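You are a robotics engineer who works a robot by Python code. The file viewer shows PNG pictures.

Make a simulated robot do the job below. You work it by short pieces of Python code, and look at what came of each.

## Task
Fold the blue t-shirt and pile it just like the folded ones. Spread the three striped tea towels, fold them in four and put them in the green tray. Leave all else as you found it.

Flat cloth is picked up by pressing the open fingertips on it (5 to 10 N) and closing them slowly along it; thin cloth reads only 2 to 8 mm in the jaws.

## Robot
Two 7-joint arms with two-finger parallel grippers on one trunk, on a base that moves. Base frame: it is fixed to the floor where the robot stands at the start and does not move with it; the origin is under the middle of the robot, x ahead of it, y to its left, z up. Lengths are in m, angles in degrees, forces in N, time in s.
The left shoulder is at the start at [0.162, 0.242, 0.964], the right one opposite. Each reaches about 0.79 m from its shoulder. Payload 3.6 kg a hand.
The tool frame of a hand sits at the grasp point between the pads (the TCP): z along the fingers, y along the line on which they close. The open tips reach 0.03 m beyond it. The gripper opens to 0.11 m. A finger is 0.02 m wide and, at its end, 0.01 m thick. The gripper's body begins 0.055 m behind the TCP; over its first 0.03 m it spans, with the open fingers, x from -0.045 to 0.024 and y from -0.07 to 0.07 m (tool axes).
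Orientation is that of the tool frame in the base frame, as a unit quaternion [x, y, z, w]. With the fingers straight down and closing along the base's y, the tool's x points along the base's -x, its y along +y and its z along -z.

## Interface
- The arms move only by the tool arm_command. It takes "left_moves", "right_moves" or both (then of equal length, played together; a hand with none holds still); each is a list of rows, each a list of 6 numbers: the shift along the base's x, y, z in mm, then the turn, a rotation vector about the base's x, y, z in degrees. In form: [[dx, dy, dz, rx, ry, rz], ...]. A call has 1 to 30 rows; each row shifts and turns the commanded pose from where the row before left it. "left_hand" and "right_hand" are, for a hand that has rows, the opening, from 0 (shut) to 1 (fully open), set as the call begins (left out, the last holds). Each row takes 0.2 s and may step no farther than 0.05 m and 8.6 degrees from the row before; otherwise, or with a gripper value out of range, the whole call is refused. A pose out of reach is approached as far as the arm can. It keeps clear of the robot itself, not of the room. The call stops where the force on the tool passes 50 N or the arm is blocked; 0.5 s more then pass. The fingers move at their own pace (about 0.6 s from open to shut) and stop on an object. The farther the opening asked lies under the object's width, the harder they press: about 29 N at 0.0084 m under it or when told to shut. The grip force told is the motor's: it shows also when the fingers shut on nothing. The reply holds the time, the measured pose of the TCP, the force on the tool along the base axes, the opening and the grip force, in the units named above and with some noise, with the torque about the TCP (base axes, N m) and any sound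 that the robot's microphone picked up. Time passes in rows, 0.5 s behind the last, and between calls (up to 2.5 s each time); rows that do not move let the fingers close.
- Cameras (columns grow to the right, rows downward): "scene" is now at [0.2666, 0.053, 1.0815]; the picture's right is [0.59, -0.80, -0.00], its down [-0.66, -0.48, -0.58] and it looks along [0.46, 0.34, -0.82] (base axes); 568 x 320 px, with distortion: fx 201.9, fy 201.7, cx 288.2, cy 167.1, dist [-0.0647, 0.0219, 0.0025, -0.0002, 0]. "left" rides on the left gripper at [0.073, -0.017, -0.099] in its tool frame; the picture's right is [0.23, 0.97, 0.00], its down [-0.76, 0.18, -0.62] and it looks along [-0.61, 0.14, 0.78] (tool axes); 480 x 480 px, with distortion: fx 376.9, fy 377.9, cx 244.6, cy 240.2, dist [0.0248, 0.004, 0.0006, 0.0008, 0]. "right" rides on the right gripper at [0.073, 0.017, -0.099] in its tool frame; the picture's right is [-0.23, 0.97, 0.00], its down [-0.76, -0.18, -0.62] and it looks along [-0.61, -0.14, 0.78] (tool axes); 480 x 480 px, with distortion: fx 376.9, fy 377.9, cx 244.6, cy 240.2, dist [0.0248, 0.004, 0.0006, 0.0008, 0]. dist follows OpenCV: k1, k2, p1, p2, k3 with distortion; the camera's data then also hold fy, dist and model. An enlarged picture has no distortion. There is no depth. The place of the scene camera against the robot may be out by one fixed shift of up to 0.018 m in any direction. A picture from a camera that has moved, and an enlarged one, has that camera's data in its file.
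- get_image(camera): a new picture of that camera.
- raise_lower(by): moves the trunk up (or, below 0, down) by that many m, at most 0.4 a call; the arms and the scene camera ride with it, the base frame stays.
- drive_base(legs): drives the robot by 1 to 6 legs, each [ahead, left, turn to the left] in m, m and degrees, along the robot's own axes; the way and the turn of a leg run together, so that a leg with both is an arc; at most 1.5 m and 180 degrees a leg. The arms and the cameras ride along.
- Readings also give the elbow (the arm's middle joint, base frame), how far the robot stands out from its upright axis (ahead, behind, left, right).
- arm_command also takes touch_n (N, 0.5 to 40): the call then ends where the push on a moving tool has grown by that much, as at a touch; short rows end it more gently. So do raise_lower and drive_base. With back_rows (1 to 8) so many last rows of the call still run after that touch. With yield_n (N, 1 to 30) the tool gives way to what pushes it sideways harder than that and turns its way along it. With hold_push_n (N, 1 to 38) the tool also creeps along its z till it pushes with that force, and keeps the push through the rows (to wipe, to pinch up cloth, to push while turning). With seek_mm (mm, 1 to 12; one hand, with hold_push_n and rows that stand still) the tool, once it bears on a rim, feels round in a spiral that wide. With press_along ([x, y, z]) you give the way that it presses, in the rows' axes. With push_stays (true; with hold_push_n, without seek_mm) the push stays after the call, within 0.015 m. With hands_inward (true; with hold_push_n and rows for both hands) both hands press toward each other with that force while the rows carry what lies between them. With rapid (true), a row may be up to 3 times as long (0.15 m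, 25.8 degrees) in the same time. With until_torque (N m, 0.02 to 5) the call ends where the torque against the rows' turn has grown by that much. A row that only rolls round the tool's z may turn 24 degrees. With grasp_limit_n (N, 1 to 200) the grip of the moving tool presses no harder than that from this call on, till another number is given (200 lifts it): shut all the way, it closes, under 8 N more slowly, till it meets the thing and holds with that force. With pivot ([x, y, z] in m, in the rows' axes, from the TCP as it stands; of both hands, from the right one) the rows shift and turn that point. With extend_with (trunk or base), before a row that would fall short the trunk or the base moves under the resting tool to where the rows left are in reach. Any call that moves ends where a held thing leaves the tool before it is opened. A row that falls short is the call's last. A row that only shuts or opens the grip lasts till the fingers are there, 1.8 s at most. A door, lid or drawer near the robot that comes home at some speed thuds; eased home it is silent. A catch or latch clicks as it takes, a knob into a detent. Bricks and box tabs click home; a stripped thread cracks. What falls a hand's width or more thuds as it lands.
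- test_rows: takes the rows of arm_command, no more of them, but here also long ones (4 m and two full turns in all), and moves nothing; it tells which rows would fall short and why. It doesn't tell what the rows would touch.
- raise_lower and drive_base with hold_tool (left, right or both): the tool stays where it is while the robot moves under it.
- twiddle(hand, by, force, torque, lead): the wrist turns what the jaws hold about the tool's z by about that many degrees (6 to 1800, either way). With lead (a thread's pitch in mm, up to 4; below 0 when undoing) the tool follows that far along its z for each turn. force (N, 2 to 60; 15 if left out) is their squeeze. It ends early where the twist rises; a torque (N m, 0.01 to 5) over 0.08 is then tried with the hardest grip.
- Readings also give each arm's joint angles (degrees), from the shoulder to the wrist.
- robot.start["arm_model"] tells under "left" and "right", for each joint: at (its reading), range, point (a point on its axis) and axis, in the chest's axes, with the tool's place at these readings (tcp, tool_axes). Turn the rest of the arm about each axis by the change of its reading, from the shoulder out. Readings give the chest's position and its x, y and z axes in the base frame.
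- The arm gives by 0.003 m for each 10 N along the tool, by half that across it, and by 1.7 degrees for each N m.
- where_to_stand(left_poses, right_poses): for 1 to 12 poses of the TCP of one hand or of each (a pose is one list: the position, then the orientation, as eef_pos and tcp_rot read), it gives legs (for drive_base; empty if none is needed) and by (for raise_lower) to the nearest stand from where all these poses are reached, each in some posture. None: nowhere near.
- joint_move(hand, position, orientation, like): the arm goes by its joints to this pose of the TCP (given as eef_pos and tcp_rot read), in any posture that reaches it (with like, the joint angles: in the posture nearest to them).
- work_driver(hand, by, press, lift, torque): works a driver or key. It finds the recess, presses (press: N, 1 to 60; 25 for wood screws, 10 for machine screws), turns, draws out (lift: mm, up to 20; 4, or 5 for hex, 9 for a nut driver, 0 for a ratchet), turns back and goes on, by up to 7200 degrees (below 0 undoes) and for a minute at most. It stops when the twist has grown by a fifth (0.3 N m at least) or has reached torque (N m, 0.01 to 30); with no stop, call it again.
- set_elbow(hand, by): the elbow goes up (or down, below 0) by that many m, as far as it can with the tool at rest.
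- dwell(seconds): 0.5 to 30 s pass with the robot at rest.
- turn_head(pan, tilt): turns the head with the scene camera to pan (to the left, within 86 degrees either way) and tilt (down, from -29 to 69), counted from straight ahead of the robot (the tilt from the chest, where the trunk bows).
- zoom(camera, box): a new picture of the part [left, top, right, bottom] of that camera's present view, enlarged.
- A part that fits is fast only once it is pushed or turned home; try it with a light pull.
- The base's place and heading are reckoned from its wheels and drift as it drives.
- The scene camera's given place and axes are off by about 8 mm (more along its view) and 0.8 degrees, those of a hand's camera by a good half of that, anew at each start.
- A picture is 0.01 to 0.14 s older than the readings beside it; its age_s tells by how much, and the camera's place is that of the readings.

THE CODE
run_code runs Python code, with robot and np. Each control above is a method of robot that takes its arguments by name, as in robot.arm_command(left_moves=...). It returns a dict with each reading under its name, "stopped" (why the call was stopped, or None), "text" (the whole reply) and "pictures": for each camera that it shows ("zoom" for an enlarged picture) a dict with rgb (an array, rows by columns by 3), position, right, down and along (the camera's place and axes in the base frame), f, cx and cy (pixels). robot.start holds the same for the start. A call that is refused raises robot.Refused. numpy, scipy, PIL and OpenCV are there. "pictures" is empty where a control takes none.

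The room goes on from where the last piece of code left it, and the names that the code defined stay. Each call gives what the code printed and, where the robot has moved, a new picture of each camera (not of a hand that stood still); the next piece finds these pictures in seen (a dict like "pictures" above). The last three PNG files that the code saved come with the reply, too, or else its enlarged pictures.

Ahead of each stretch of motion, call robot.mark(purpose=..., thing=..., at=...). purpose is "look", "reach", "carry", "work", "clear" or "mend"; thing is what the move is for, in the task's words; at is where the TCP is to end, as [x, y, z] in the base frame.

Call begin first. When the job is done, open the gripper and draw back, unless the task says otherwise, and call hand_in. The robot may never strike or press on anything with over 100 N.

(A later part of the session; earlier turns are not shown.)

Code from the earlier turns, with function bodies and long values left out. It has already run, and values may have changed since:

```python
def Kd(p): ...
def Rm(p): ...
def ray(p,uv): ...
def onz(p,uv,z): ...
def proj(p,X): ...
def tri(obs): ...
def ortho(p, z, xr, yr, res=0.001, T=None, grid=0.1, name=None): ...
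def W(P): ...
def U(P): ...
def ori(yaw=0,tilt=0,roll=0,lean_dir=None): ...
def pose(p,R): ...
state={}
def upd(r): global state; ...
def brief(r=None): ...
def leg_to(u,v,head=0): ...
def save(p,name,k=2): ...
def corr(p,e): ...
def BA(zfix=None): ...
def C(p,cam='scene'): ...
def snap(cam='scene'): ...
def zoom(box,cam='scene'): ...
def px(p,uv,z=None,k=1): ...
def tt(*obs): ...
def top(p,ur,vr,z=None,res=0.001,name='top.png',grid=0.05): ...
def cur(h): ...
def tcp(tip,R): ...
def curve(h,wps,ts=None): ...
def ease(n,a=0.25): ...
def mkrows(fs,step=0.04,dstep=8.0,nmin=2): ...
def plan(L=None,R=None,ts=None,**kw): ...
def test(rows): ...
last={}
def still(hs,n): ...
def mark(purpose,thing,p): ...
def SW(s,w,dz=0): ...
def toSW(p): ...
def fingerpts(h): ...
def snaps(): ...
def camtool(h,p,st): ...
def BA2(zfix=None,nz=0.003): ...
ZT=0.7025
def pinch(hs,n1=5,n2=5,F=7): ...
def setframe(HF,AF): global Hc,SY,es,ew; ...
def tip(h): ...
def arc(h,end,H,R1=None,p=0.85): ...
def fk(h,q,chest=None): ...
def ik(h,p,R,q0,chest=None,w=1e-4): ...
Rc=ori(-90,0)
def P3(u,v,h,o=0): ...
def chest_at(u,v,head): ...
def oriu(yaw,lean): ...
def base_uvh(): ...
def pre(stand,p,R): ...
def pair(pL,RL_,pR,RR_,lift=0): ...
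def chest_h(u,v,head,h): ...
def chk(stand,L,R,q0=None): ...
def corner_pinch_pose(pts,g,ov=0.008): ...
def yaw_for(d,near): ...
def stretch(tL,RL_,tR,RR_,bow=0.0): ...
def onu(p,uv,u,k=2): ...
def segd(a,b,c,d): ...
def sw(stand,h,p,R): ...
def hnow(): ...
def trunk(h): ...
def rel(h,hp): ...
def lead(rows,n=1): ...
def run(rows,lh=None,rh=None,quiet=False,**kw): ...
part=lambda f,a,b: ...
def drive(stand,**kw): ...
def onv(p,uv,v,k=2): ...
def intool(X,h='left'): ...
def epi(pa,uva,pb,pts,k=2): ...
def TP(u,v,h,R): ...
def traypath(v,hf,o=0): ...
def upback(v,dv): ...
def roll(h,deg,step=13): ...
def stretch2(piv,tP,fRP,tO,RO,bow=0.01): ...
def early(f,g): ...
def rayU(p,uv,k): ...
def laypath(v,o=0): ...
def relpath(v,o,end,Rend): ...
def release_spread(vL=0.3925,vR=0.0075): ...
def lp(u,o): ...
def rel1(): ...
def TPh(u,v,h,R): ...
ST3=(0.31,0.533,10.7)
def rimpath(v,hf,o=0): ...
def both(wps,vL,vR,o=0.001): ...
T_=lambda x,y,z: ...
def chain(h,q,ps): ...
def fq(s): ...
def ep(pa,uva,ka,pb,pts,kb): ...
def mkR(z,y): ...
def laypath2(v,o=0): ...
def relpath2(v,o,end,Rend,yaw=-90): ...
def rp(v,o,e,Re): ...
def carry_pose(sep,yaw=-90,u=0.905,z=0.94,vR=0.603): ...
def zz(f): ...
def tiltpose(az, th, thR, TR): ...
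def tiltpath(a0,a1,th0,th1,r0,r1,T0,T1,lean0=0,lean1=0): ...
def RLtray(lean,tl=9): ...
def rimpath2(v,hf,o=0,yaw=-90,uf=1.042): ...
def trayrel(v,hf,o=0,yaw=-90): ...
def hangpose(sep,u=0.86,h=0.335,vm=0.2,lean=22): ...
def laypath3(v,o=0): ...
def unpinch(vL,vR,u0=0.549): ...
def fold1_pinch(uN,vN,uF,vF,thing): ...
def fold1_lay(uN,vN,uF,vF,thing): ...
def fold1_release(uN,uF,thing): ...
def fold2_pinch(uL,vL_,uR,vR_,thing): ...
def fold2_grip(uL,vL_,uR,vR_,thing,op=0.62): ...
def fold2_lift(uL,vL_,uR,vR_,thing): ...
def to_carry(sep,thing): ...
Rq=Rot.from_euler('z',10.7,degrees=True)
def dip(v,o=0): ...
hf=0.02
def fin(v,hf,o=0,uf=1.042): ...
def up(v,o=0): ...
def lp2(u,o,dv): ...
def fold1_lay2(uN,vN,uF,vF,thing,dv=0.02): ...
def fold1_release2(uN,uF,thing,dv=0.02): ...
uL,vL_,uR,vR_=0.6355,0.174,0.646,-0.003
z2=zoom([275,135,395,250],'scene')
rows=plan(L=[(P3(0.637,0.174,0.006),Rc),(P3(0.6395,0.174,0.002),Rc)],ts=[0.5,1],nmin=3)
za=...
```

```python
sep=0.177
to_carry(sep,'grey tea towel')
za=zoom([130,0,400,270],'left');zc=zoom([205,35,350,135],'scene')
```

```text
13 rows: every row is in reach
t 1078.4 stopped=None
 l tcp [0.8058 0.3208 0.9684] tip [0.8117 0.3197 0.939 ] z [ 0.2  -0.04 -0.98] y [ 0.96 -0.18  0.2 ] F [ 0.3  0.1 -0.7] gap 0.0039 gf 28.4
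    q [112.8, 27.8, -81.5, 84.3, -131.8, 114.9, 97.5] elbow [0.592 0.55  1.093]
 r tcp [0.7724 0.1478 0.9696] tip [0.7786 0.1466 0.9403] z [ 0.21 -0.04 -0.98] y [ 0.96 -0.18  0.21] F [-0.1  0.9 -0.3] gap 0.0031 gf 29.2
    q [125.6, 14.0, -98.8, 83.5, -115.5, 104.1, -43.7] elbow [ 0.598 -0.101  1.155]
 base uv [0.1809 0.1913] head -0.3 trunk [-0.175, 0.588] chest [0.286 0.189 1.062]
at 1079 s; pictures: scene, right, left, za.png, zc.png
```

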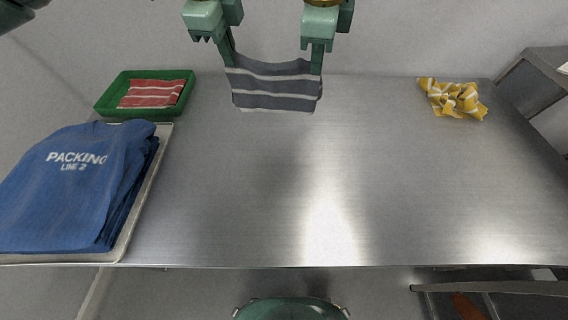

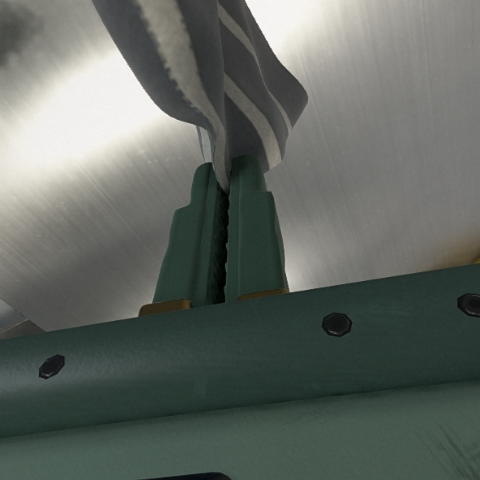

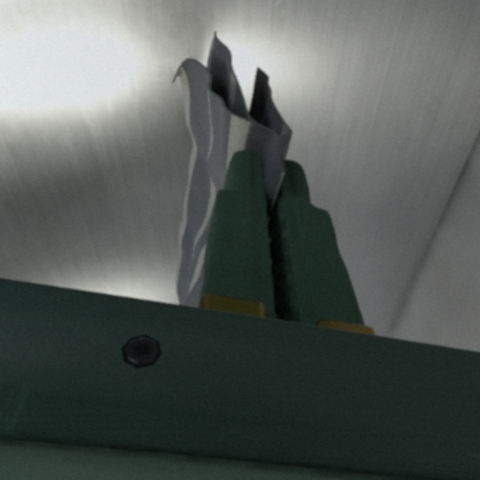

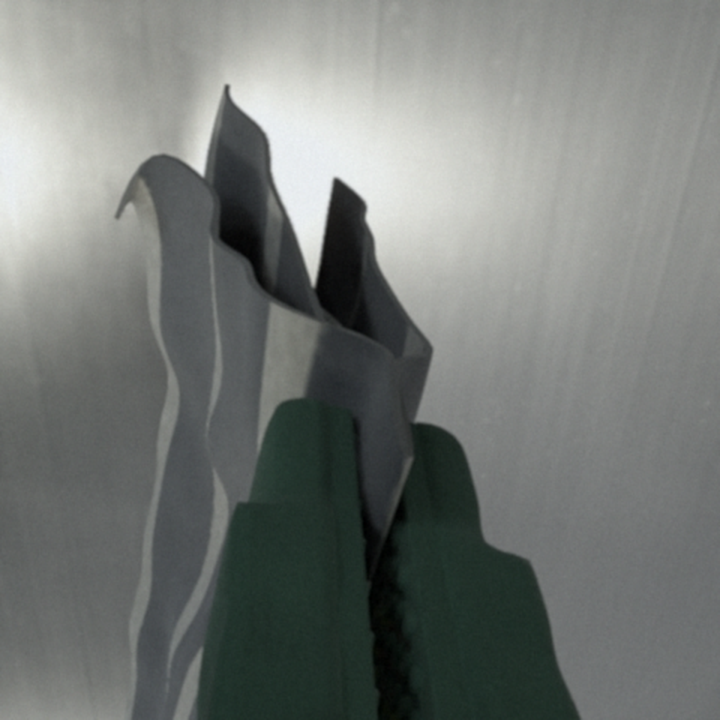

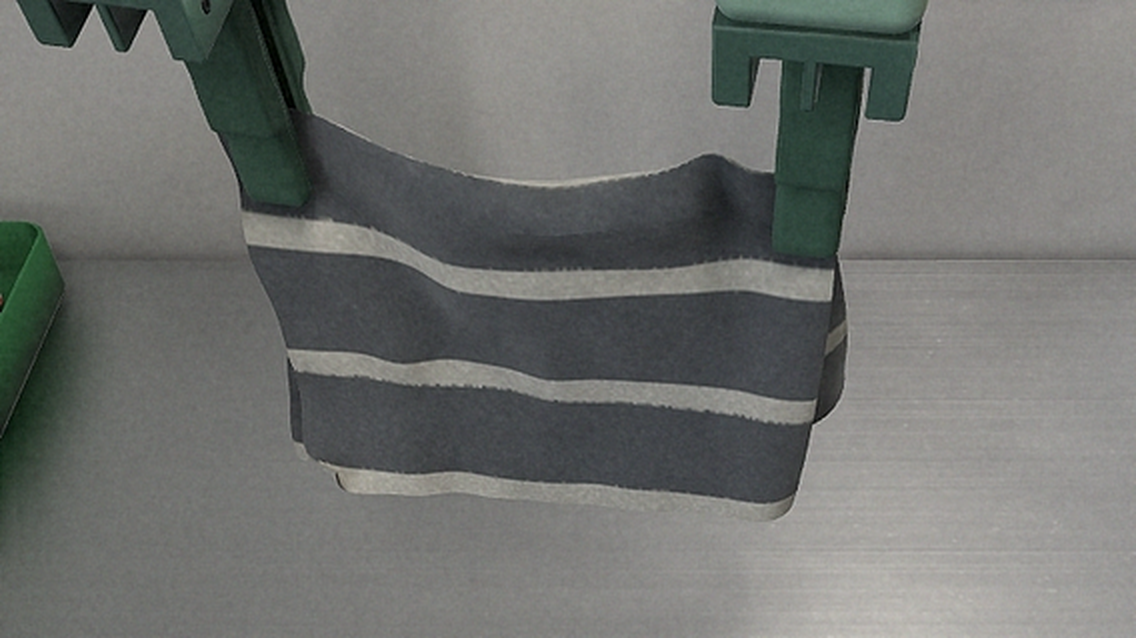

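```python
tl=tip('left');tr=tip('right')
for nm,uv in [('inner near',(227,86)),('outer near',(117,217)),('far',(335,178))]:
    print(nm,[Rq.apply(px(za,uv,tl[2]-dz,1.5)-tl).round(3) for dz in (0.10,0.115,0.13)])
print('far crease end',[Rq.apply(px(last['right'],(307,97),tr[2]-dz,1)-tr).round(3) for dz in (0.09,0.105,0.12)])
X,r=tt((last['right'],(307,97),1),(zc,(820,420),2));print(Rq.apply(X-tr).round(3),r)
X,r=tt((za,(227,86),1.5),(zc,(297,455),2));print(Rq.apply(X-tl).round(3),r)
```

```text
inner near [array([-0.008,  0.026, -0.1  ]), array([-0.005,  0.023, -0.115]), array([-0.003,  0.02 , -0.13 ])]
outer near [array([-0.026, -0.002, -0.1  ]), array([-0.025, -0.007, -0.115]), array([-0.023, -0.011, -0.13 ])]
far [array([ 0.017,  0.013, -0.1  ]), array([ 0.021,  0.009, -0.115]), array([ 0.026,  0.006, -0.13 ])]
far crease end [array([ 0.061, -0.01 , -0.09 ]), array([ 0.066, -0.016, -0.105]), array([ 0.07 , -0.021, -0.12 ])]
[ 0.069 -0.018 -0.126] [0.0054 0.0054]
[-0.004  0.022 -0.12 ] [0.0004 0.0004]
at 1079 s; pictures: none, as the robot has not moved
```

```python
mark('carry','grey tea towel',TP(1.042,0.781,0.04,oriu(-90,30))[0])
drive(ST3)
sep=0.18
Lw=[TP(0.885,0.601+sep,0.20,oriu(-90,2))];Rw=[TP(0.875,0.601,0.20,oriu(-90,-12))]
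rows=plan(L=Lw,R=Rw,step=0.02,dstep=7)
t=test(rows)
if 'short' not in t:
    run(rows);snaps()
    zc=zoom([205,55,355,160],'scene');save(zc,'/tmp/zc.png',2)
```

```text
drive [ 0.311  0.526 11.   ] None
5 rows: every row is in reach
t 1084.1 stopped=None
 l tcp [0.8835 0.7813 0.9326] tip [0.8846 0.7812 0.9026] z [ 0.03 -0.   -1.  ] y [1.   0.01 0.03] F [ 0.2  0.  -0.6] gap 0.0039 gf 28.2
    q [111.0, 26.3, -85.0, 79.6, -128.5, 118.5, 92.8] elbow [0.647 0.954 1.083]
 r tcp [0.8809 0.6019 0.9319] tip [0.8746 0.6019 0.9026] z [-0.21  0.   -0.98] y [ 0.98  0.   -0.21] F [ 0.1  0.9 -0.3] gap 0.0031 gf 28.8
    q [119.0, 9.5, -99.8, 66.2, -101.9, 113.8, -61.2] elbow [0.779 0.35  1.12 ]
 base uv [0.3111 0.5261] head 11.0 trunk [-0.175, 0.588] chest [0.41  0.548 1.062]
at 1084 s; pictures: scene, right, left, zc.png
```

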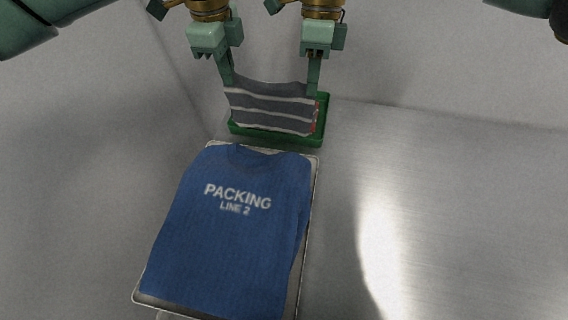

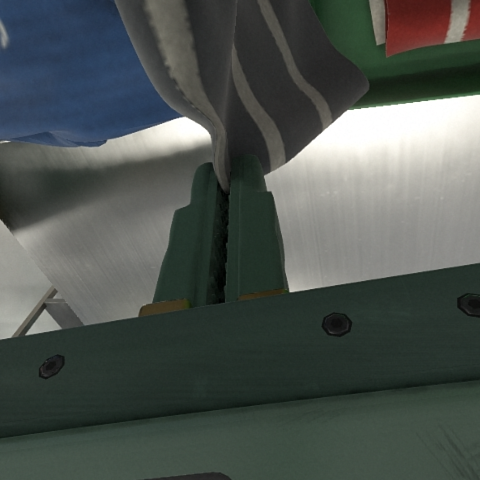

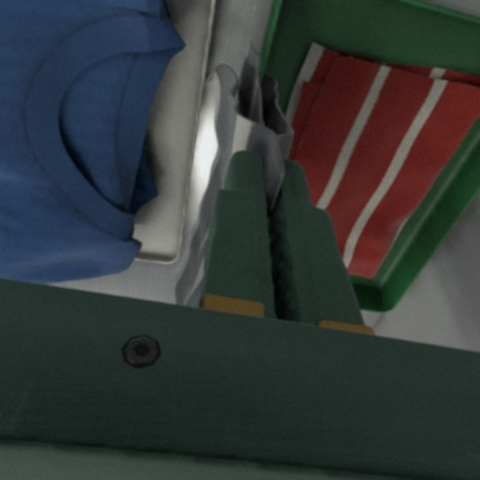

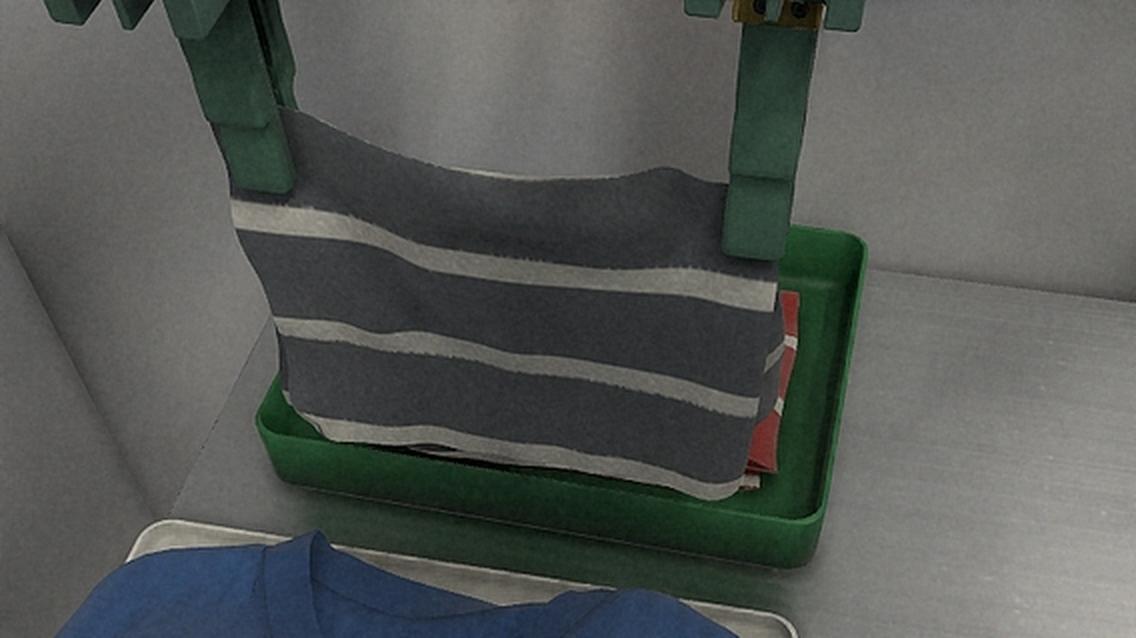

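```python
tr=tip('right');tl=tip('left')
print('far crease end',[px(last['right'],(368,85),tr[2]-dz,1).round(3) for dz in (0.09,0.105,0.12)])
for uv in [(783,380),(775,405),(760,425)]: print(tt((last['right'],(368,85),1),(zc,uv,2)))
print('left far',[px(last['left'],(268,75),tl[2]-dz,1).round(3) for dz in (0.10,0.12)],'left near',[px(last['left'],(207,78),tl[2]-dz,1).round(3) for dz in (0.10,0.12)])
print('near crease end',[px(zc,(715,497),tr[2]-dz,2).round(3) for dz in (0.11,0.12)])
top(last['scene'],(0.82,1.16),(0.5,0.9),z=0.742,res=0.0005,name='/tmp/top.png')
```

```text
far crease end [array([0.928, 0.599, 0.813]), array([0.929, 0.594, 0.798]), array([0.929, 0.589, 0.783])]
(array([0.93  , 0.5875, 0.7889]), array([0.0034, 0.0034]))
(array([0.9292, 0.5863, 0.776 ]), array([0., 0.]))
(array([0.9277, 0.5877, 0.7667]), array([0.0046, 0.0046]))
left far [array([0.892, 0.793, 0.803]), array([0.895, 0.788, 0.783])] left near [array([0.859, 0.784, 0.803]), array([0.859, 0.778, 0.783])]
near crease end [array([0.855, 0.604, 0.793]), array([0.864, 0.604, 0.783])]
at 1084 s; pictures: top.png
```

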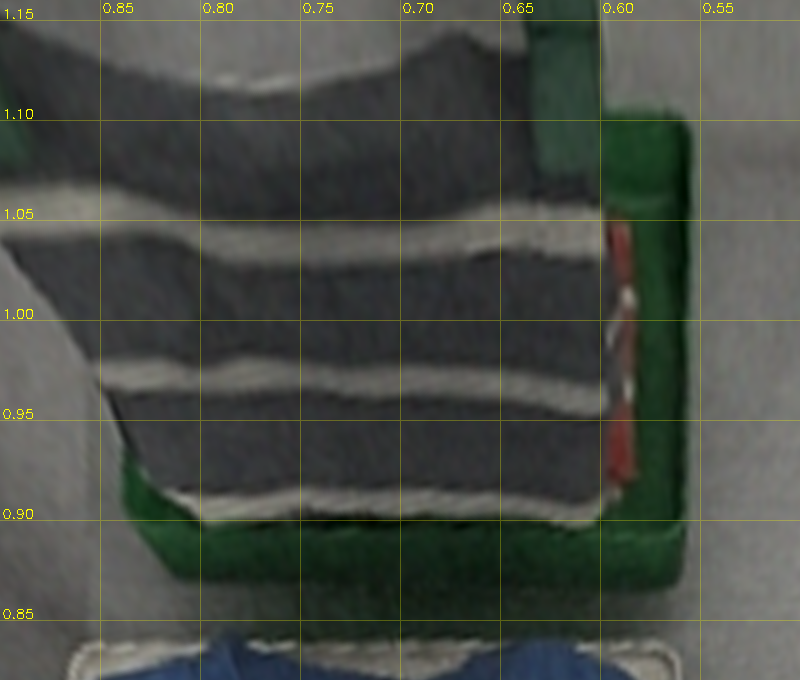

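```python
Lw=[TP(0.872,0.779,0.165,oriu(-90,3)),TP(0.87,0.778,0.136,oriu(-90,4)),TP(0.89,0.779,0.127,oriu(-90,9)),TP(0.928,0.781,0.112,oriu(-90,16))]
Rw=[TP(0.843,0.601,0.165,oriu(-90,-8)),TP(0.838,0.601,0.135,oriu(-90,-5)),TP(0.875,0.601,0.126,oriu(-90,4)),TP(0.928,0.601,0.111,oriu(-90,16))]
rows=plan(L=Lw,R=Rw,ts=[0.26,0.45,0.68,1],step=0.02)
t=test(rows)
if 'short' not in t:
    run(rows);snaps()
    zc=zoom([215,75,345,160],'scene');save(zc,'/tmp/zc.png',2)
```

```text
12 rows: every row is in reach
t 1089.6 stopped=None
 l tcp [0.9198 0.7813 0.8434] tip [0.9281 0.7814 0.8146] z [ 0.28  0.   -0.96] y [ 0.96 -0.    0.28] F [ 0.5 -0.1 -0.5] gap 0.0039 gf 29.2
    q [97.3, 27.9, -81.8, 83.9, -139.6, 98.0, 104.9] elbow [0.64  0.961 1.016]
 r tcp [0.9191 0.6007 0.8423] tip [0.9274 0.6007 0.8135] z [ 0.28 -0.   -0.96] y [ 0.96 -0.    0.28] F [-0.2  0.7 -0.4] gap 0.0031 gf 29.0
    q [112.5, 13.5, -104.5, 83.5, -125.1, 89.7, -33.2] elbow [0.786 0.328 1.083]
 base uv [0.3111 0.5261] head 11.0 trunk [-0.175, 0.588] chest [0.41  0.548 1.062]
at 1090 s; pictures: scene, right, left, zc.png
```

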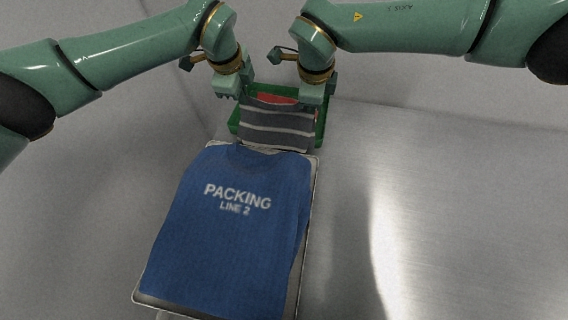

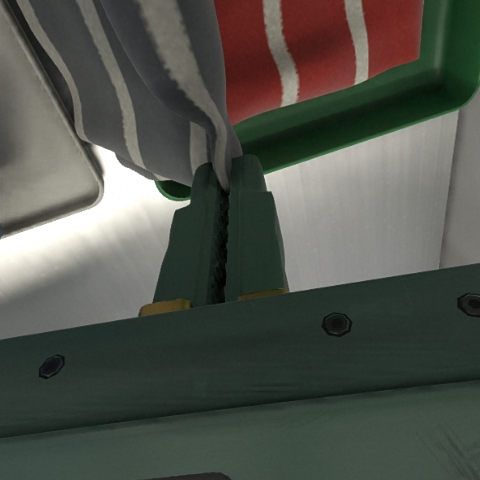

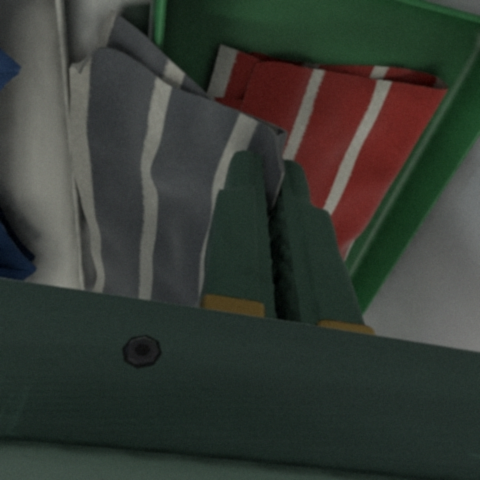

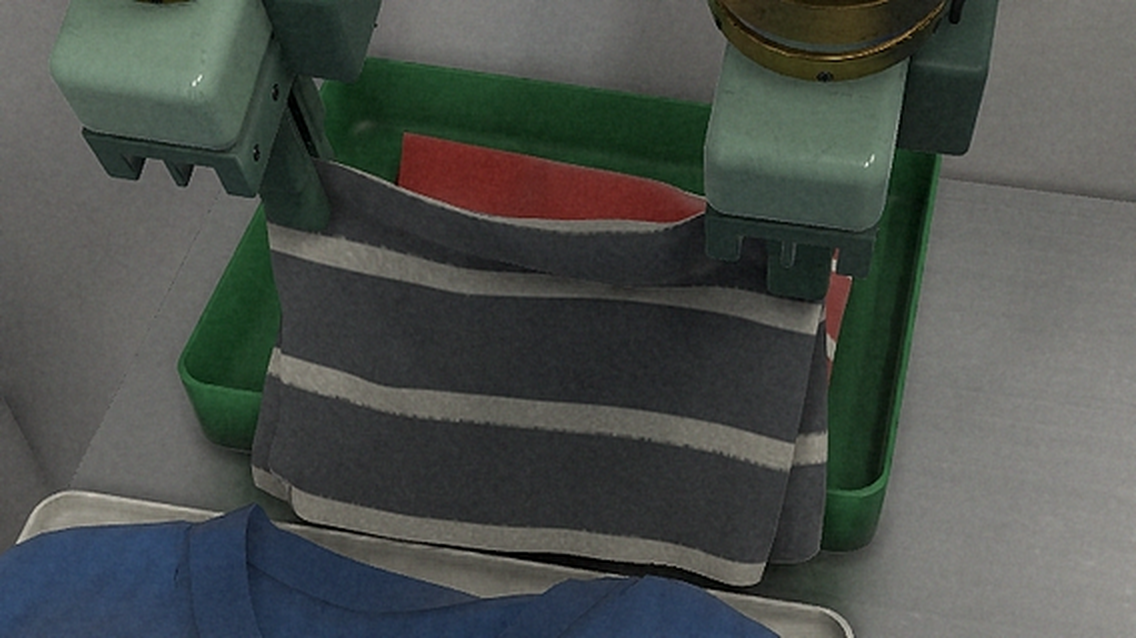

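```python
Lw=fin(0.783,hf,0.001,uf=1.04);Rw=fin(0.602,hf,uf=1.04)
rows=plan(L=Lw,R=Rw,step=0.02)
t=test(rows)
if 'short' not in t:
    run(rows);snaps()
    zc=zoom([215,70,345,155],'scene');save(zc,'/tmp/zc.png',2)
    top(zc,(0.87,1.14),(0.53,0.87),z=0.728,res=0.0004,name='/tmp/top.png')
```

```text
9 rows: every row is in reach
t 1092.1 stopped=None
 l tcp [1.0252 0.7827 0.7673] tip [1.04   0.7828 0.7412] z [ 0.49  0.   -0.87] y [ 0.87 -0.01  0.49] F [ 0.4 -0.  -0.5] gap 0.0039 gf 29.3
    q [87.5, 13.7, -76.7, 53.6, -144.8, 70.6, 102.4] elbow [0.663 0.89  0.963]
 r tcp [1.0257 0.602  0.7664] tip [1.0406 0.602  0.7404] z [ 0.5   0.   -0.87] y [0.87 0.   0.5 ] F [-0.7  0.5 -0.1] gap 0.0031 gf 29.4
    q [101.1, 5.6, -107.7, 57.7, -135.0, 71.7, -34.3] elbow [0.779 0.37  1.019]
 base uv [0.3111 0.5261] head 11.0 trunk [-0.175, 0.588] chest [0.41  0.548 1.062]
at 1092 s; pictures: scene, right, left, zc.png, top.png
```

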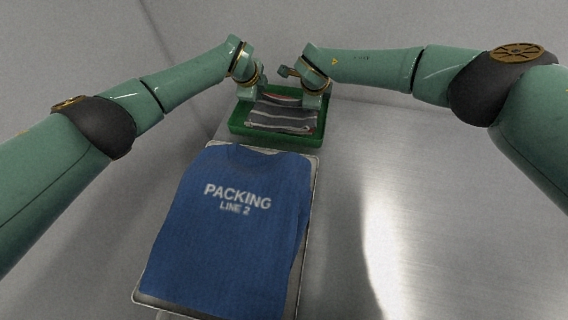

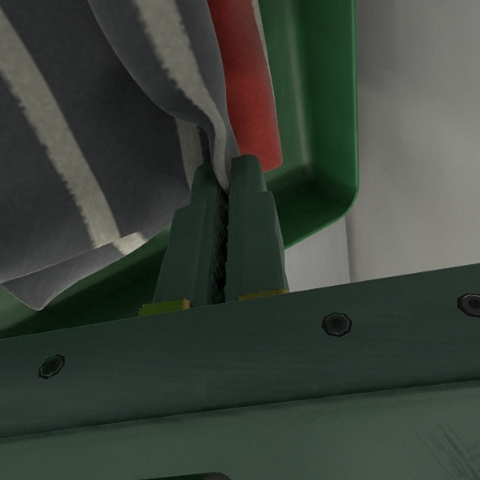

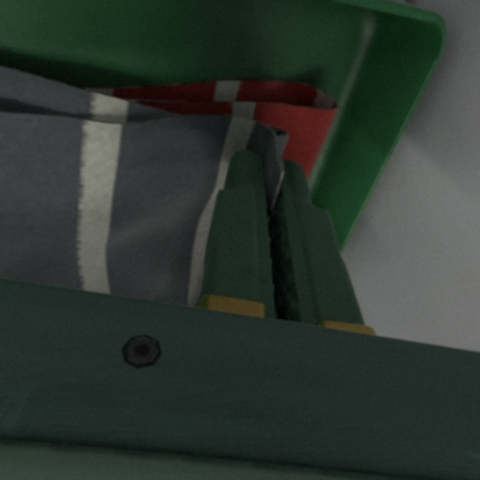

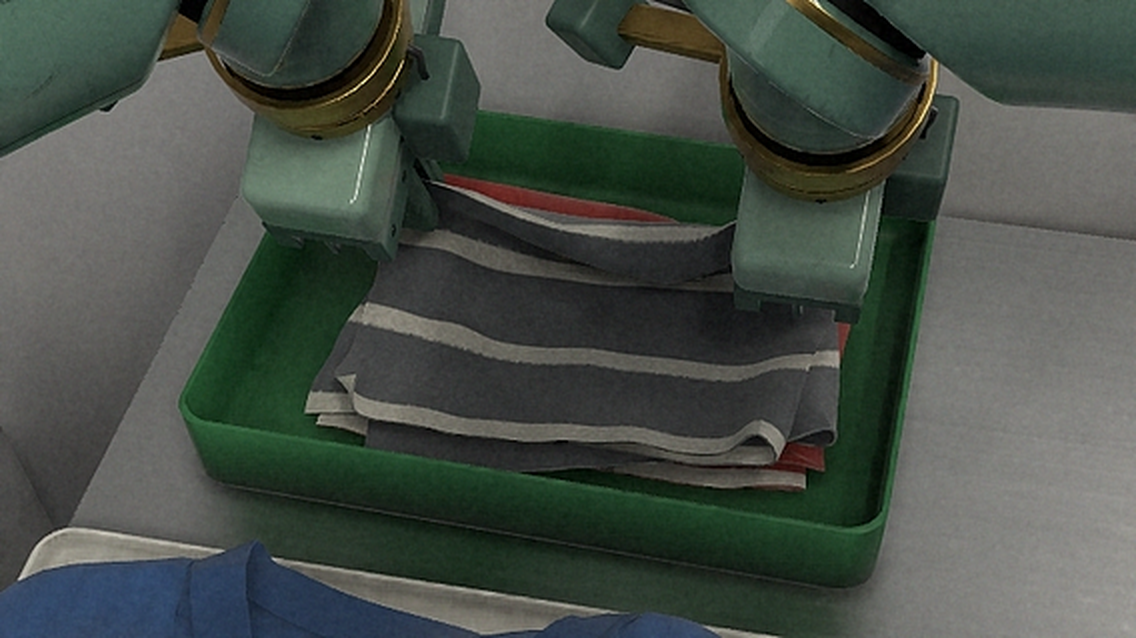

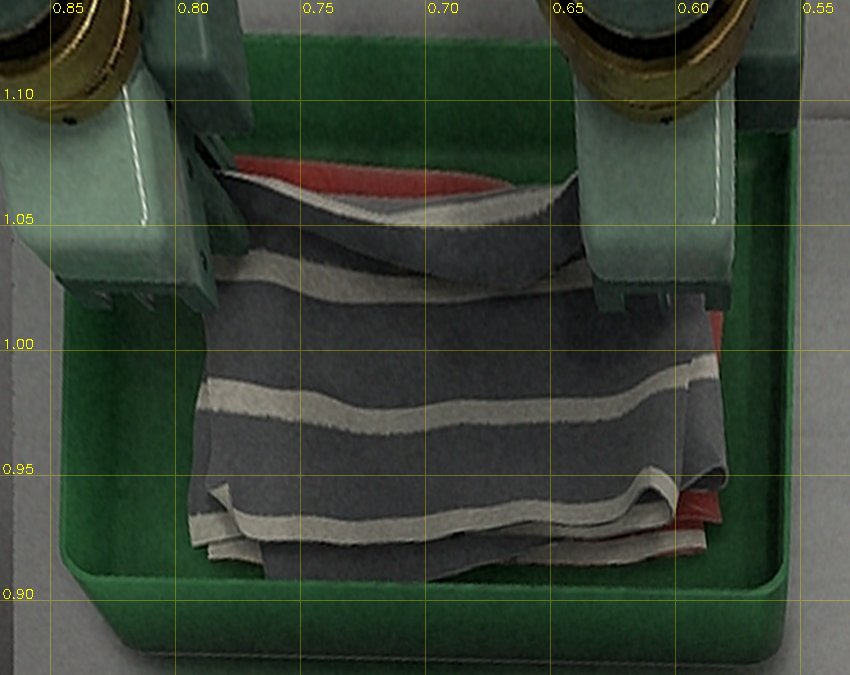

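```python
run(plan(L=[TP(1.052,0.784,0.037,oriu(-90,32))],R=[TP(1.052,0.601,0.036,oriu(-90,32))],nmin=2),quiet=True)
def trayrel2(v,hf,o=0): return [TP(1.066,v,hf+0.019+o,oriu(-90,32)),TP(1.081,v,hf+0.023+o,oriu(-90,33)),TP(1.074,v,hf+0.07+o,oriu(-90,33))]
Lw=trayrel2(0.784,hf,0.001)+[TP(0.97,0.83,0.19,oriu(-90,20))];Rw=trayrel2(0.601,hf)+[TP(0.97,0.52,0.19,oriu(-90,20))]
rows=lead(plan(L=Lw,R=Rw,ts=[0.17,0.33,0.55,1],step=0.04,nmin=11),2)
t=test(rows)
if 'short' not in t:
    mark('clear','grey tea towel',Lw[-1][0])
    run(rows,lh=0.22,rh=0.22);snaps()
    zc=zoom([215,70,345,155],'scene');save(zc,'/tmp/zc.png',2)
    top(zc,(0.87,1.14),(0.53,0.87),z=0.73,res=0.0004,name='/tmp/top.png')
    za=zoom([50,0,370,320],'left');save(za,'/tmp/za.png',1.5)
```

```text
15 rows: every row is in reach
t 1097.1 stopped=None
 l tcp [0.9598 0.83   0.9208] tip [0.9702 0.8301 0.8926] z [ 0.34  0.   -0.94] y [0.94 0.   0.34] F [ 0.5  0.2 -0.3] gap 0.0239 gf 0.1
    q [105.0, 28.3, -79.3, 73.6, -136.0, 99.6, 93.3] elbow [0.642 0.963 1.055]
 r tcp [0.9599 0.5198 0.9213] tip [0.9704 0.5201 0.8932] z [ 0.35  0.01 -0.94] y [0.94 0.   0.35] F [-0.1  0.7 -0.3] gap 0.0242 gf 0.1
    q [121.0, 26.6, -103.2, 89.2, -123.8, 92.3, -43.1] elbow [0.774 0.255 1.124]
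 base uv [0.3111 0.5261] head 11.0 trunk [-0.175, 0.588] chest [0.41  0.548 1.062]
at 1097 s; pictures: scene, right, left, zc.png, top.png, za.png
```

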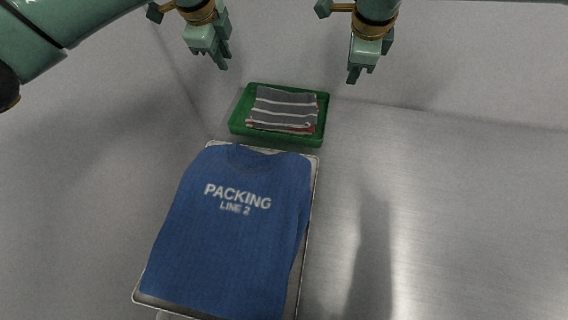

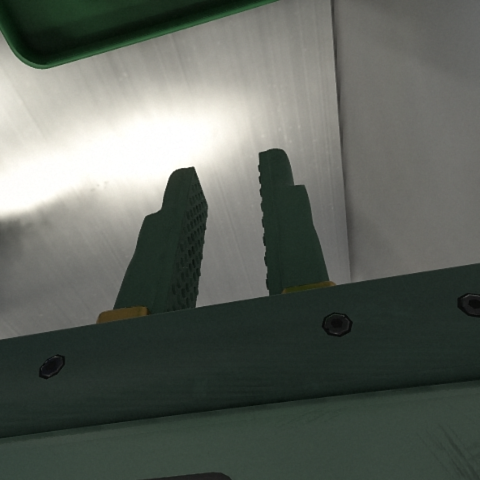

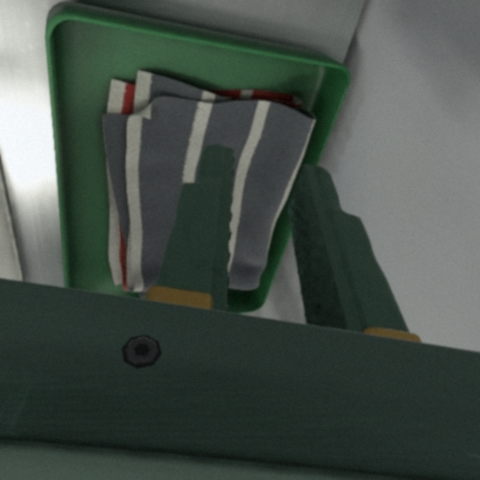

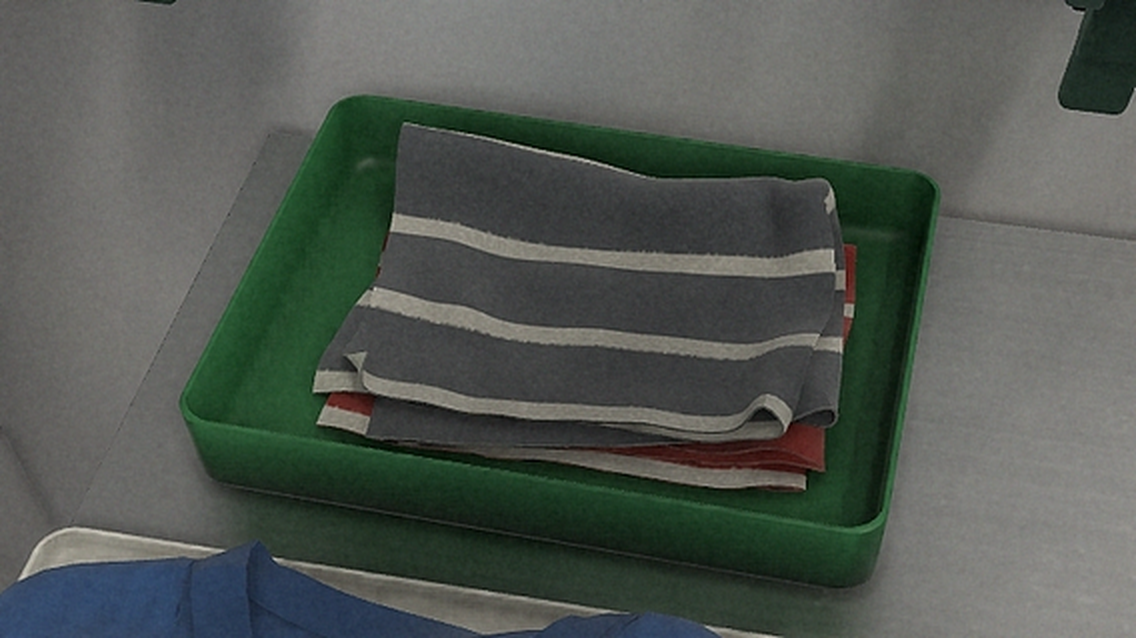

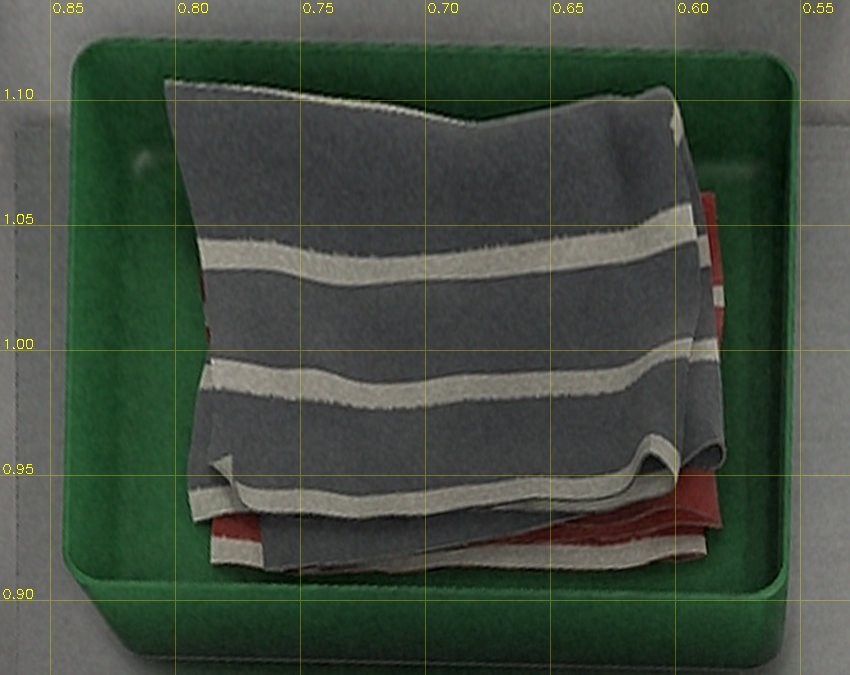

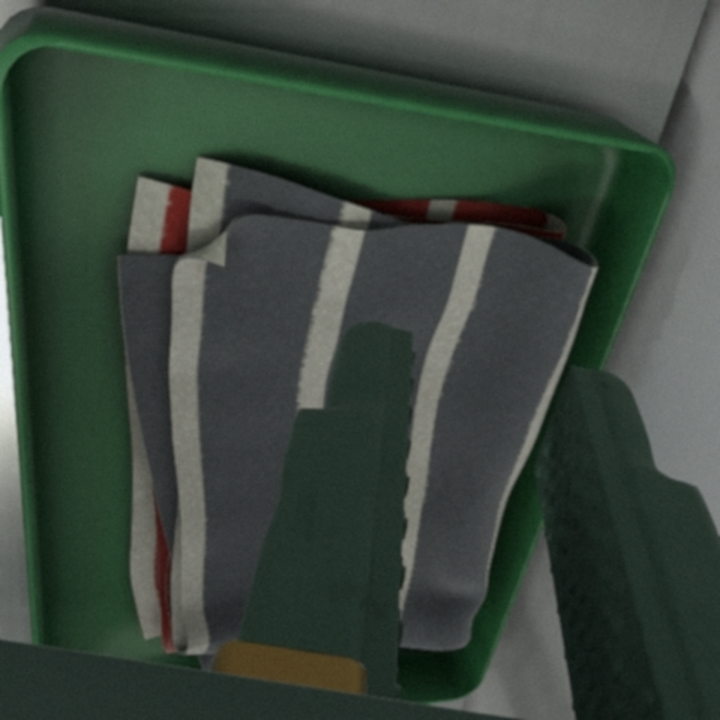

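```python
for nm,a,b in [('inner white',(313,392),(197,157)),('outer white',(342,356),(224,266)),('inner grey',(368,438),(118,255)),('ridge left',(402,123),(598,266)),('stripe1 left',(393,213),(495,228)),('stripe2 left',(372,287),(365,229)),('red white',(317,424),(137,177))]:
    X,r=tt((zc,a,2),(za,b,1.5));print(nm,X.round(3),r.round(4))
```

```text
inner white [0.955 0.806 0.703] [0.0016 0.0016]
outer white [0.957 0.785 0.73 ] [0.0032 0.0032]
inner grey [0.93  0.773 0.707] [0.0013 0.0013]
ridge left [1.09  0.799 0.742] [0.0008 0.0008]
stripe1 left [1.06  0.799 0.715] [0.0014 0.0014]
stripe2 left [1.01  0.794 0.716] [0.0011 0.0011]
red white [0.936 0.798 0.704] [0.0014 0.0014]
at 1097 s; pictures: none, as the robot has not moved
```

```python
ST5=(0.30,0.02,-22)
for st in [ST5]:
    for hh in (0.09,0.02):
        chk(st+(hh,),[TP(0.92,-0.31,0,ori(-90)),TP(0.78,-0.27,0,ori(-90))],[TP(0.92,-0.45,0,ori(-90)),TP(0.92,-0.31,0,ori(-90))])
mark('reach','yellow tea towel',[0.85,-0.345,0.92])
drive(ST5);brief();snaps()
save(last['scene'],'/tmp/s.png',2)
```

```text
(0.3, 0.02, -22, 0.09) l [ 0.92 -0.31  0.73] [  92.  -23.  -86.   11. -128.   87.  121.] err 0.0585 elbow [ 0.7  -0.04  0.99]
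(0.3, 0.02, -22, 0.09) l [ 0.78 -0.27  0.73] [  90.  -10.  -91.   54. -134.   98.  148.] err 0.0000 elbow [0.74 0.01 0.97]
(0.3, 0.02, -22, 0.09) r [ 0.92 -0.45  0.73] [  95.    2. -103.   11. -105.   87. -128.] err 0.0361 elbow [ 0.61 -0.35  0.99]
(0.3, 0.02, -22, 0.09) r [ 0.92 -0.31  0.73] [  94.  -11. -100.   11. -112.   90. -116.] err 0.0114 elbow [ 0.63 -0.28  0.99]
(0.3, 0.02, -22, 0.02) l [ 0.92 -0.31  0.73] [ 105.  -23.  -90.   14. -124.   99.  119.] err 0.0263 elbow [ 0.73 -0.05  0.95]
(0.3, 0.02, -22, 0.02) l [ 0.78 -0.27  0.73] [ 103.   -5.  -90.   71. -132.  106.  154.] err 0.0000 elbow [0.79 0.02 0.94]
(0.3, 0.02, -22, 0.02) r [ 0.92 -0.45  0.73] [ 107.    2.  -99.   11. -113.  100. -133.] err 0.0003 elbow [ 0.65 -0.36  0.95]
(0.3, 0.02, -22, 0.02) r [ 0.92 -0.31  0.73] [ 108.    5.  -97.   46. -118.   99. -101.] err 0.0000 elbow [ 0.64 -0.38  0.96]
drive [  0.293   0.036 -23.   ] None
t 1106.1 stopped=None
 l tcp [ 1.0006 -0.0747  0.9202] tip [ 1.0091 -0.0803  0.892 ] z [ 0.29 -0.19 -0.94] y [ 0.78 -0.52  0.34] F [ 0.6 -0.1 -0.4] gap 0.0239 gf 0.1
    q [105.0, 28.3, -79.3, 73.5, -136.0, 99.6, 93.3] elbow [0.81  0.213 1.056]
 r tcp [ 0.8272 -0.3318  0.9209] tip [ 0.836  -0.3374  0.8928] z [ 0.29 -0.19 -0.94] y [ 0.78 -0.52  0.35] F [ 0.5  0.9 -0.2] gap 0.0242 gf 0.0
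    q [121.0, 26.6, -103.2, 89.2, -123.8, 92.3, -43.2] elbow [ 0.525 -0.448  1.124]
 base uv [0.2925 0.0359] head -23.0 trunk [-0.175, 0.588] chest [ 0.387 -0.002  1.062]
at 1106 s; pictures: scene, right, left, s.png
```

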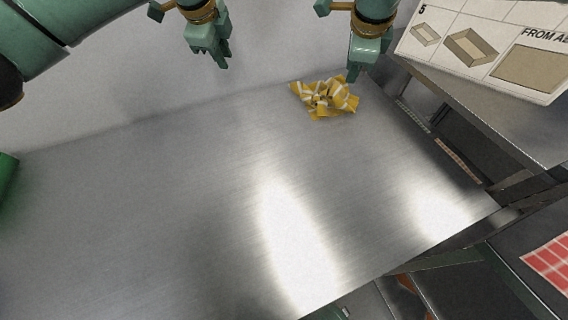

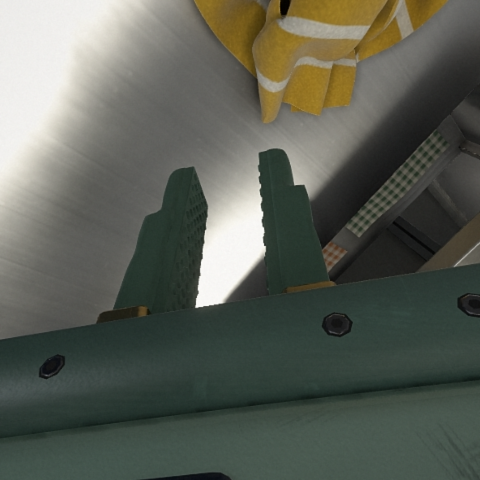

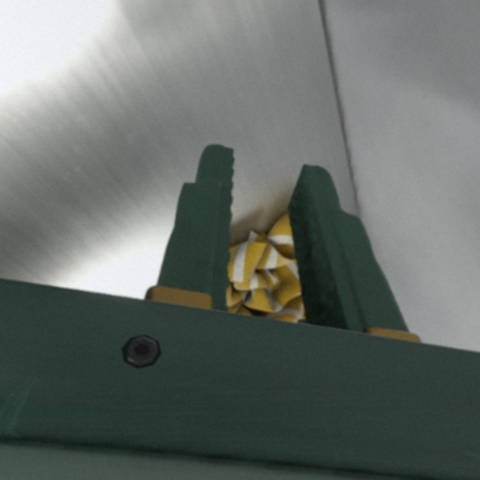

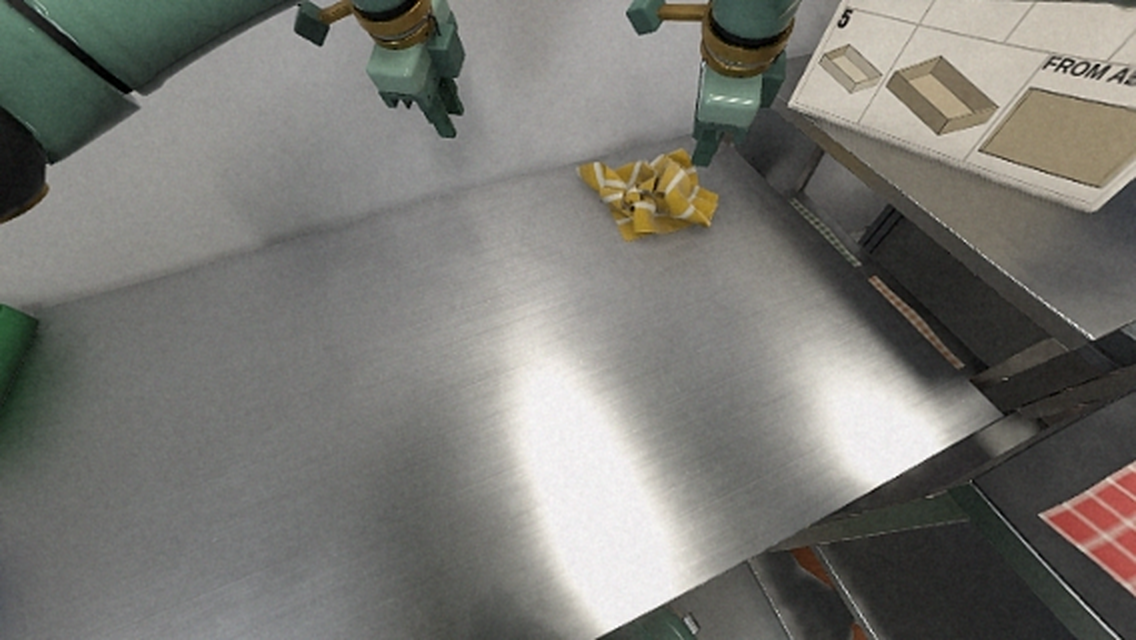

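```python
zg=zoom([280,70,372,126],'scene');save(zg,'/tmp/zg.png',2)
top(zg,(0.85,1.14),(-0.54,-0.24),z=ZT+0.004,res=0.00035,name='/tmp/top.png')
zr=zoom([190,0,460,140],'right');save(zr,'/tmp/zr.png',2)
```

```text
at 1106 s; pictures: zg.png, top.png, zr.png
```

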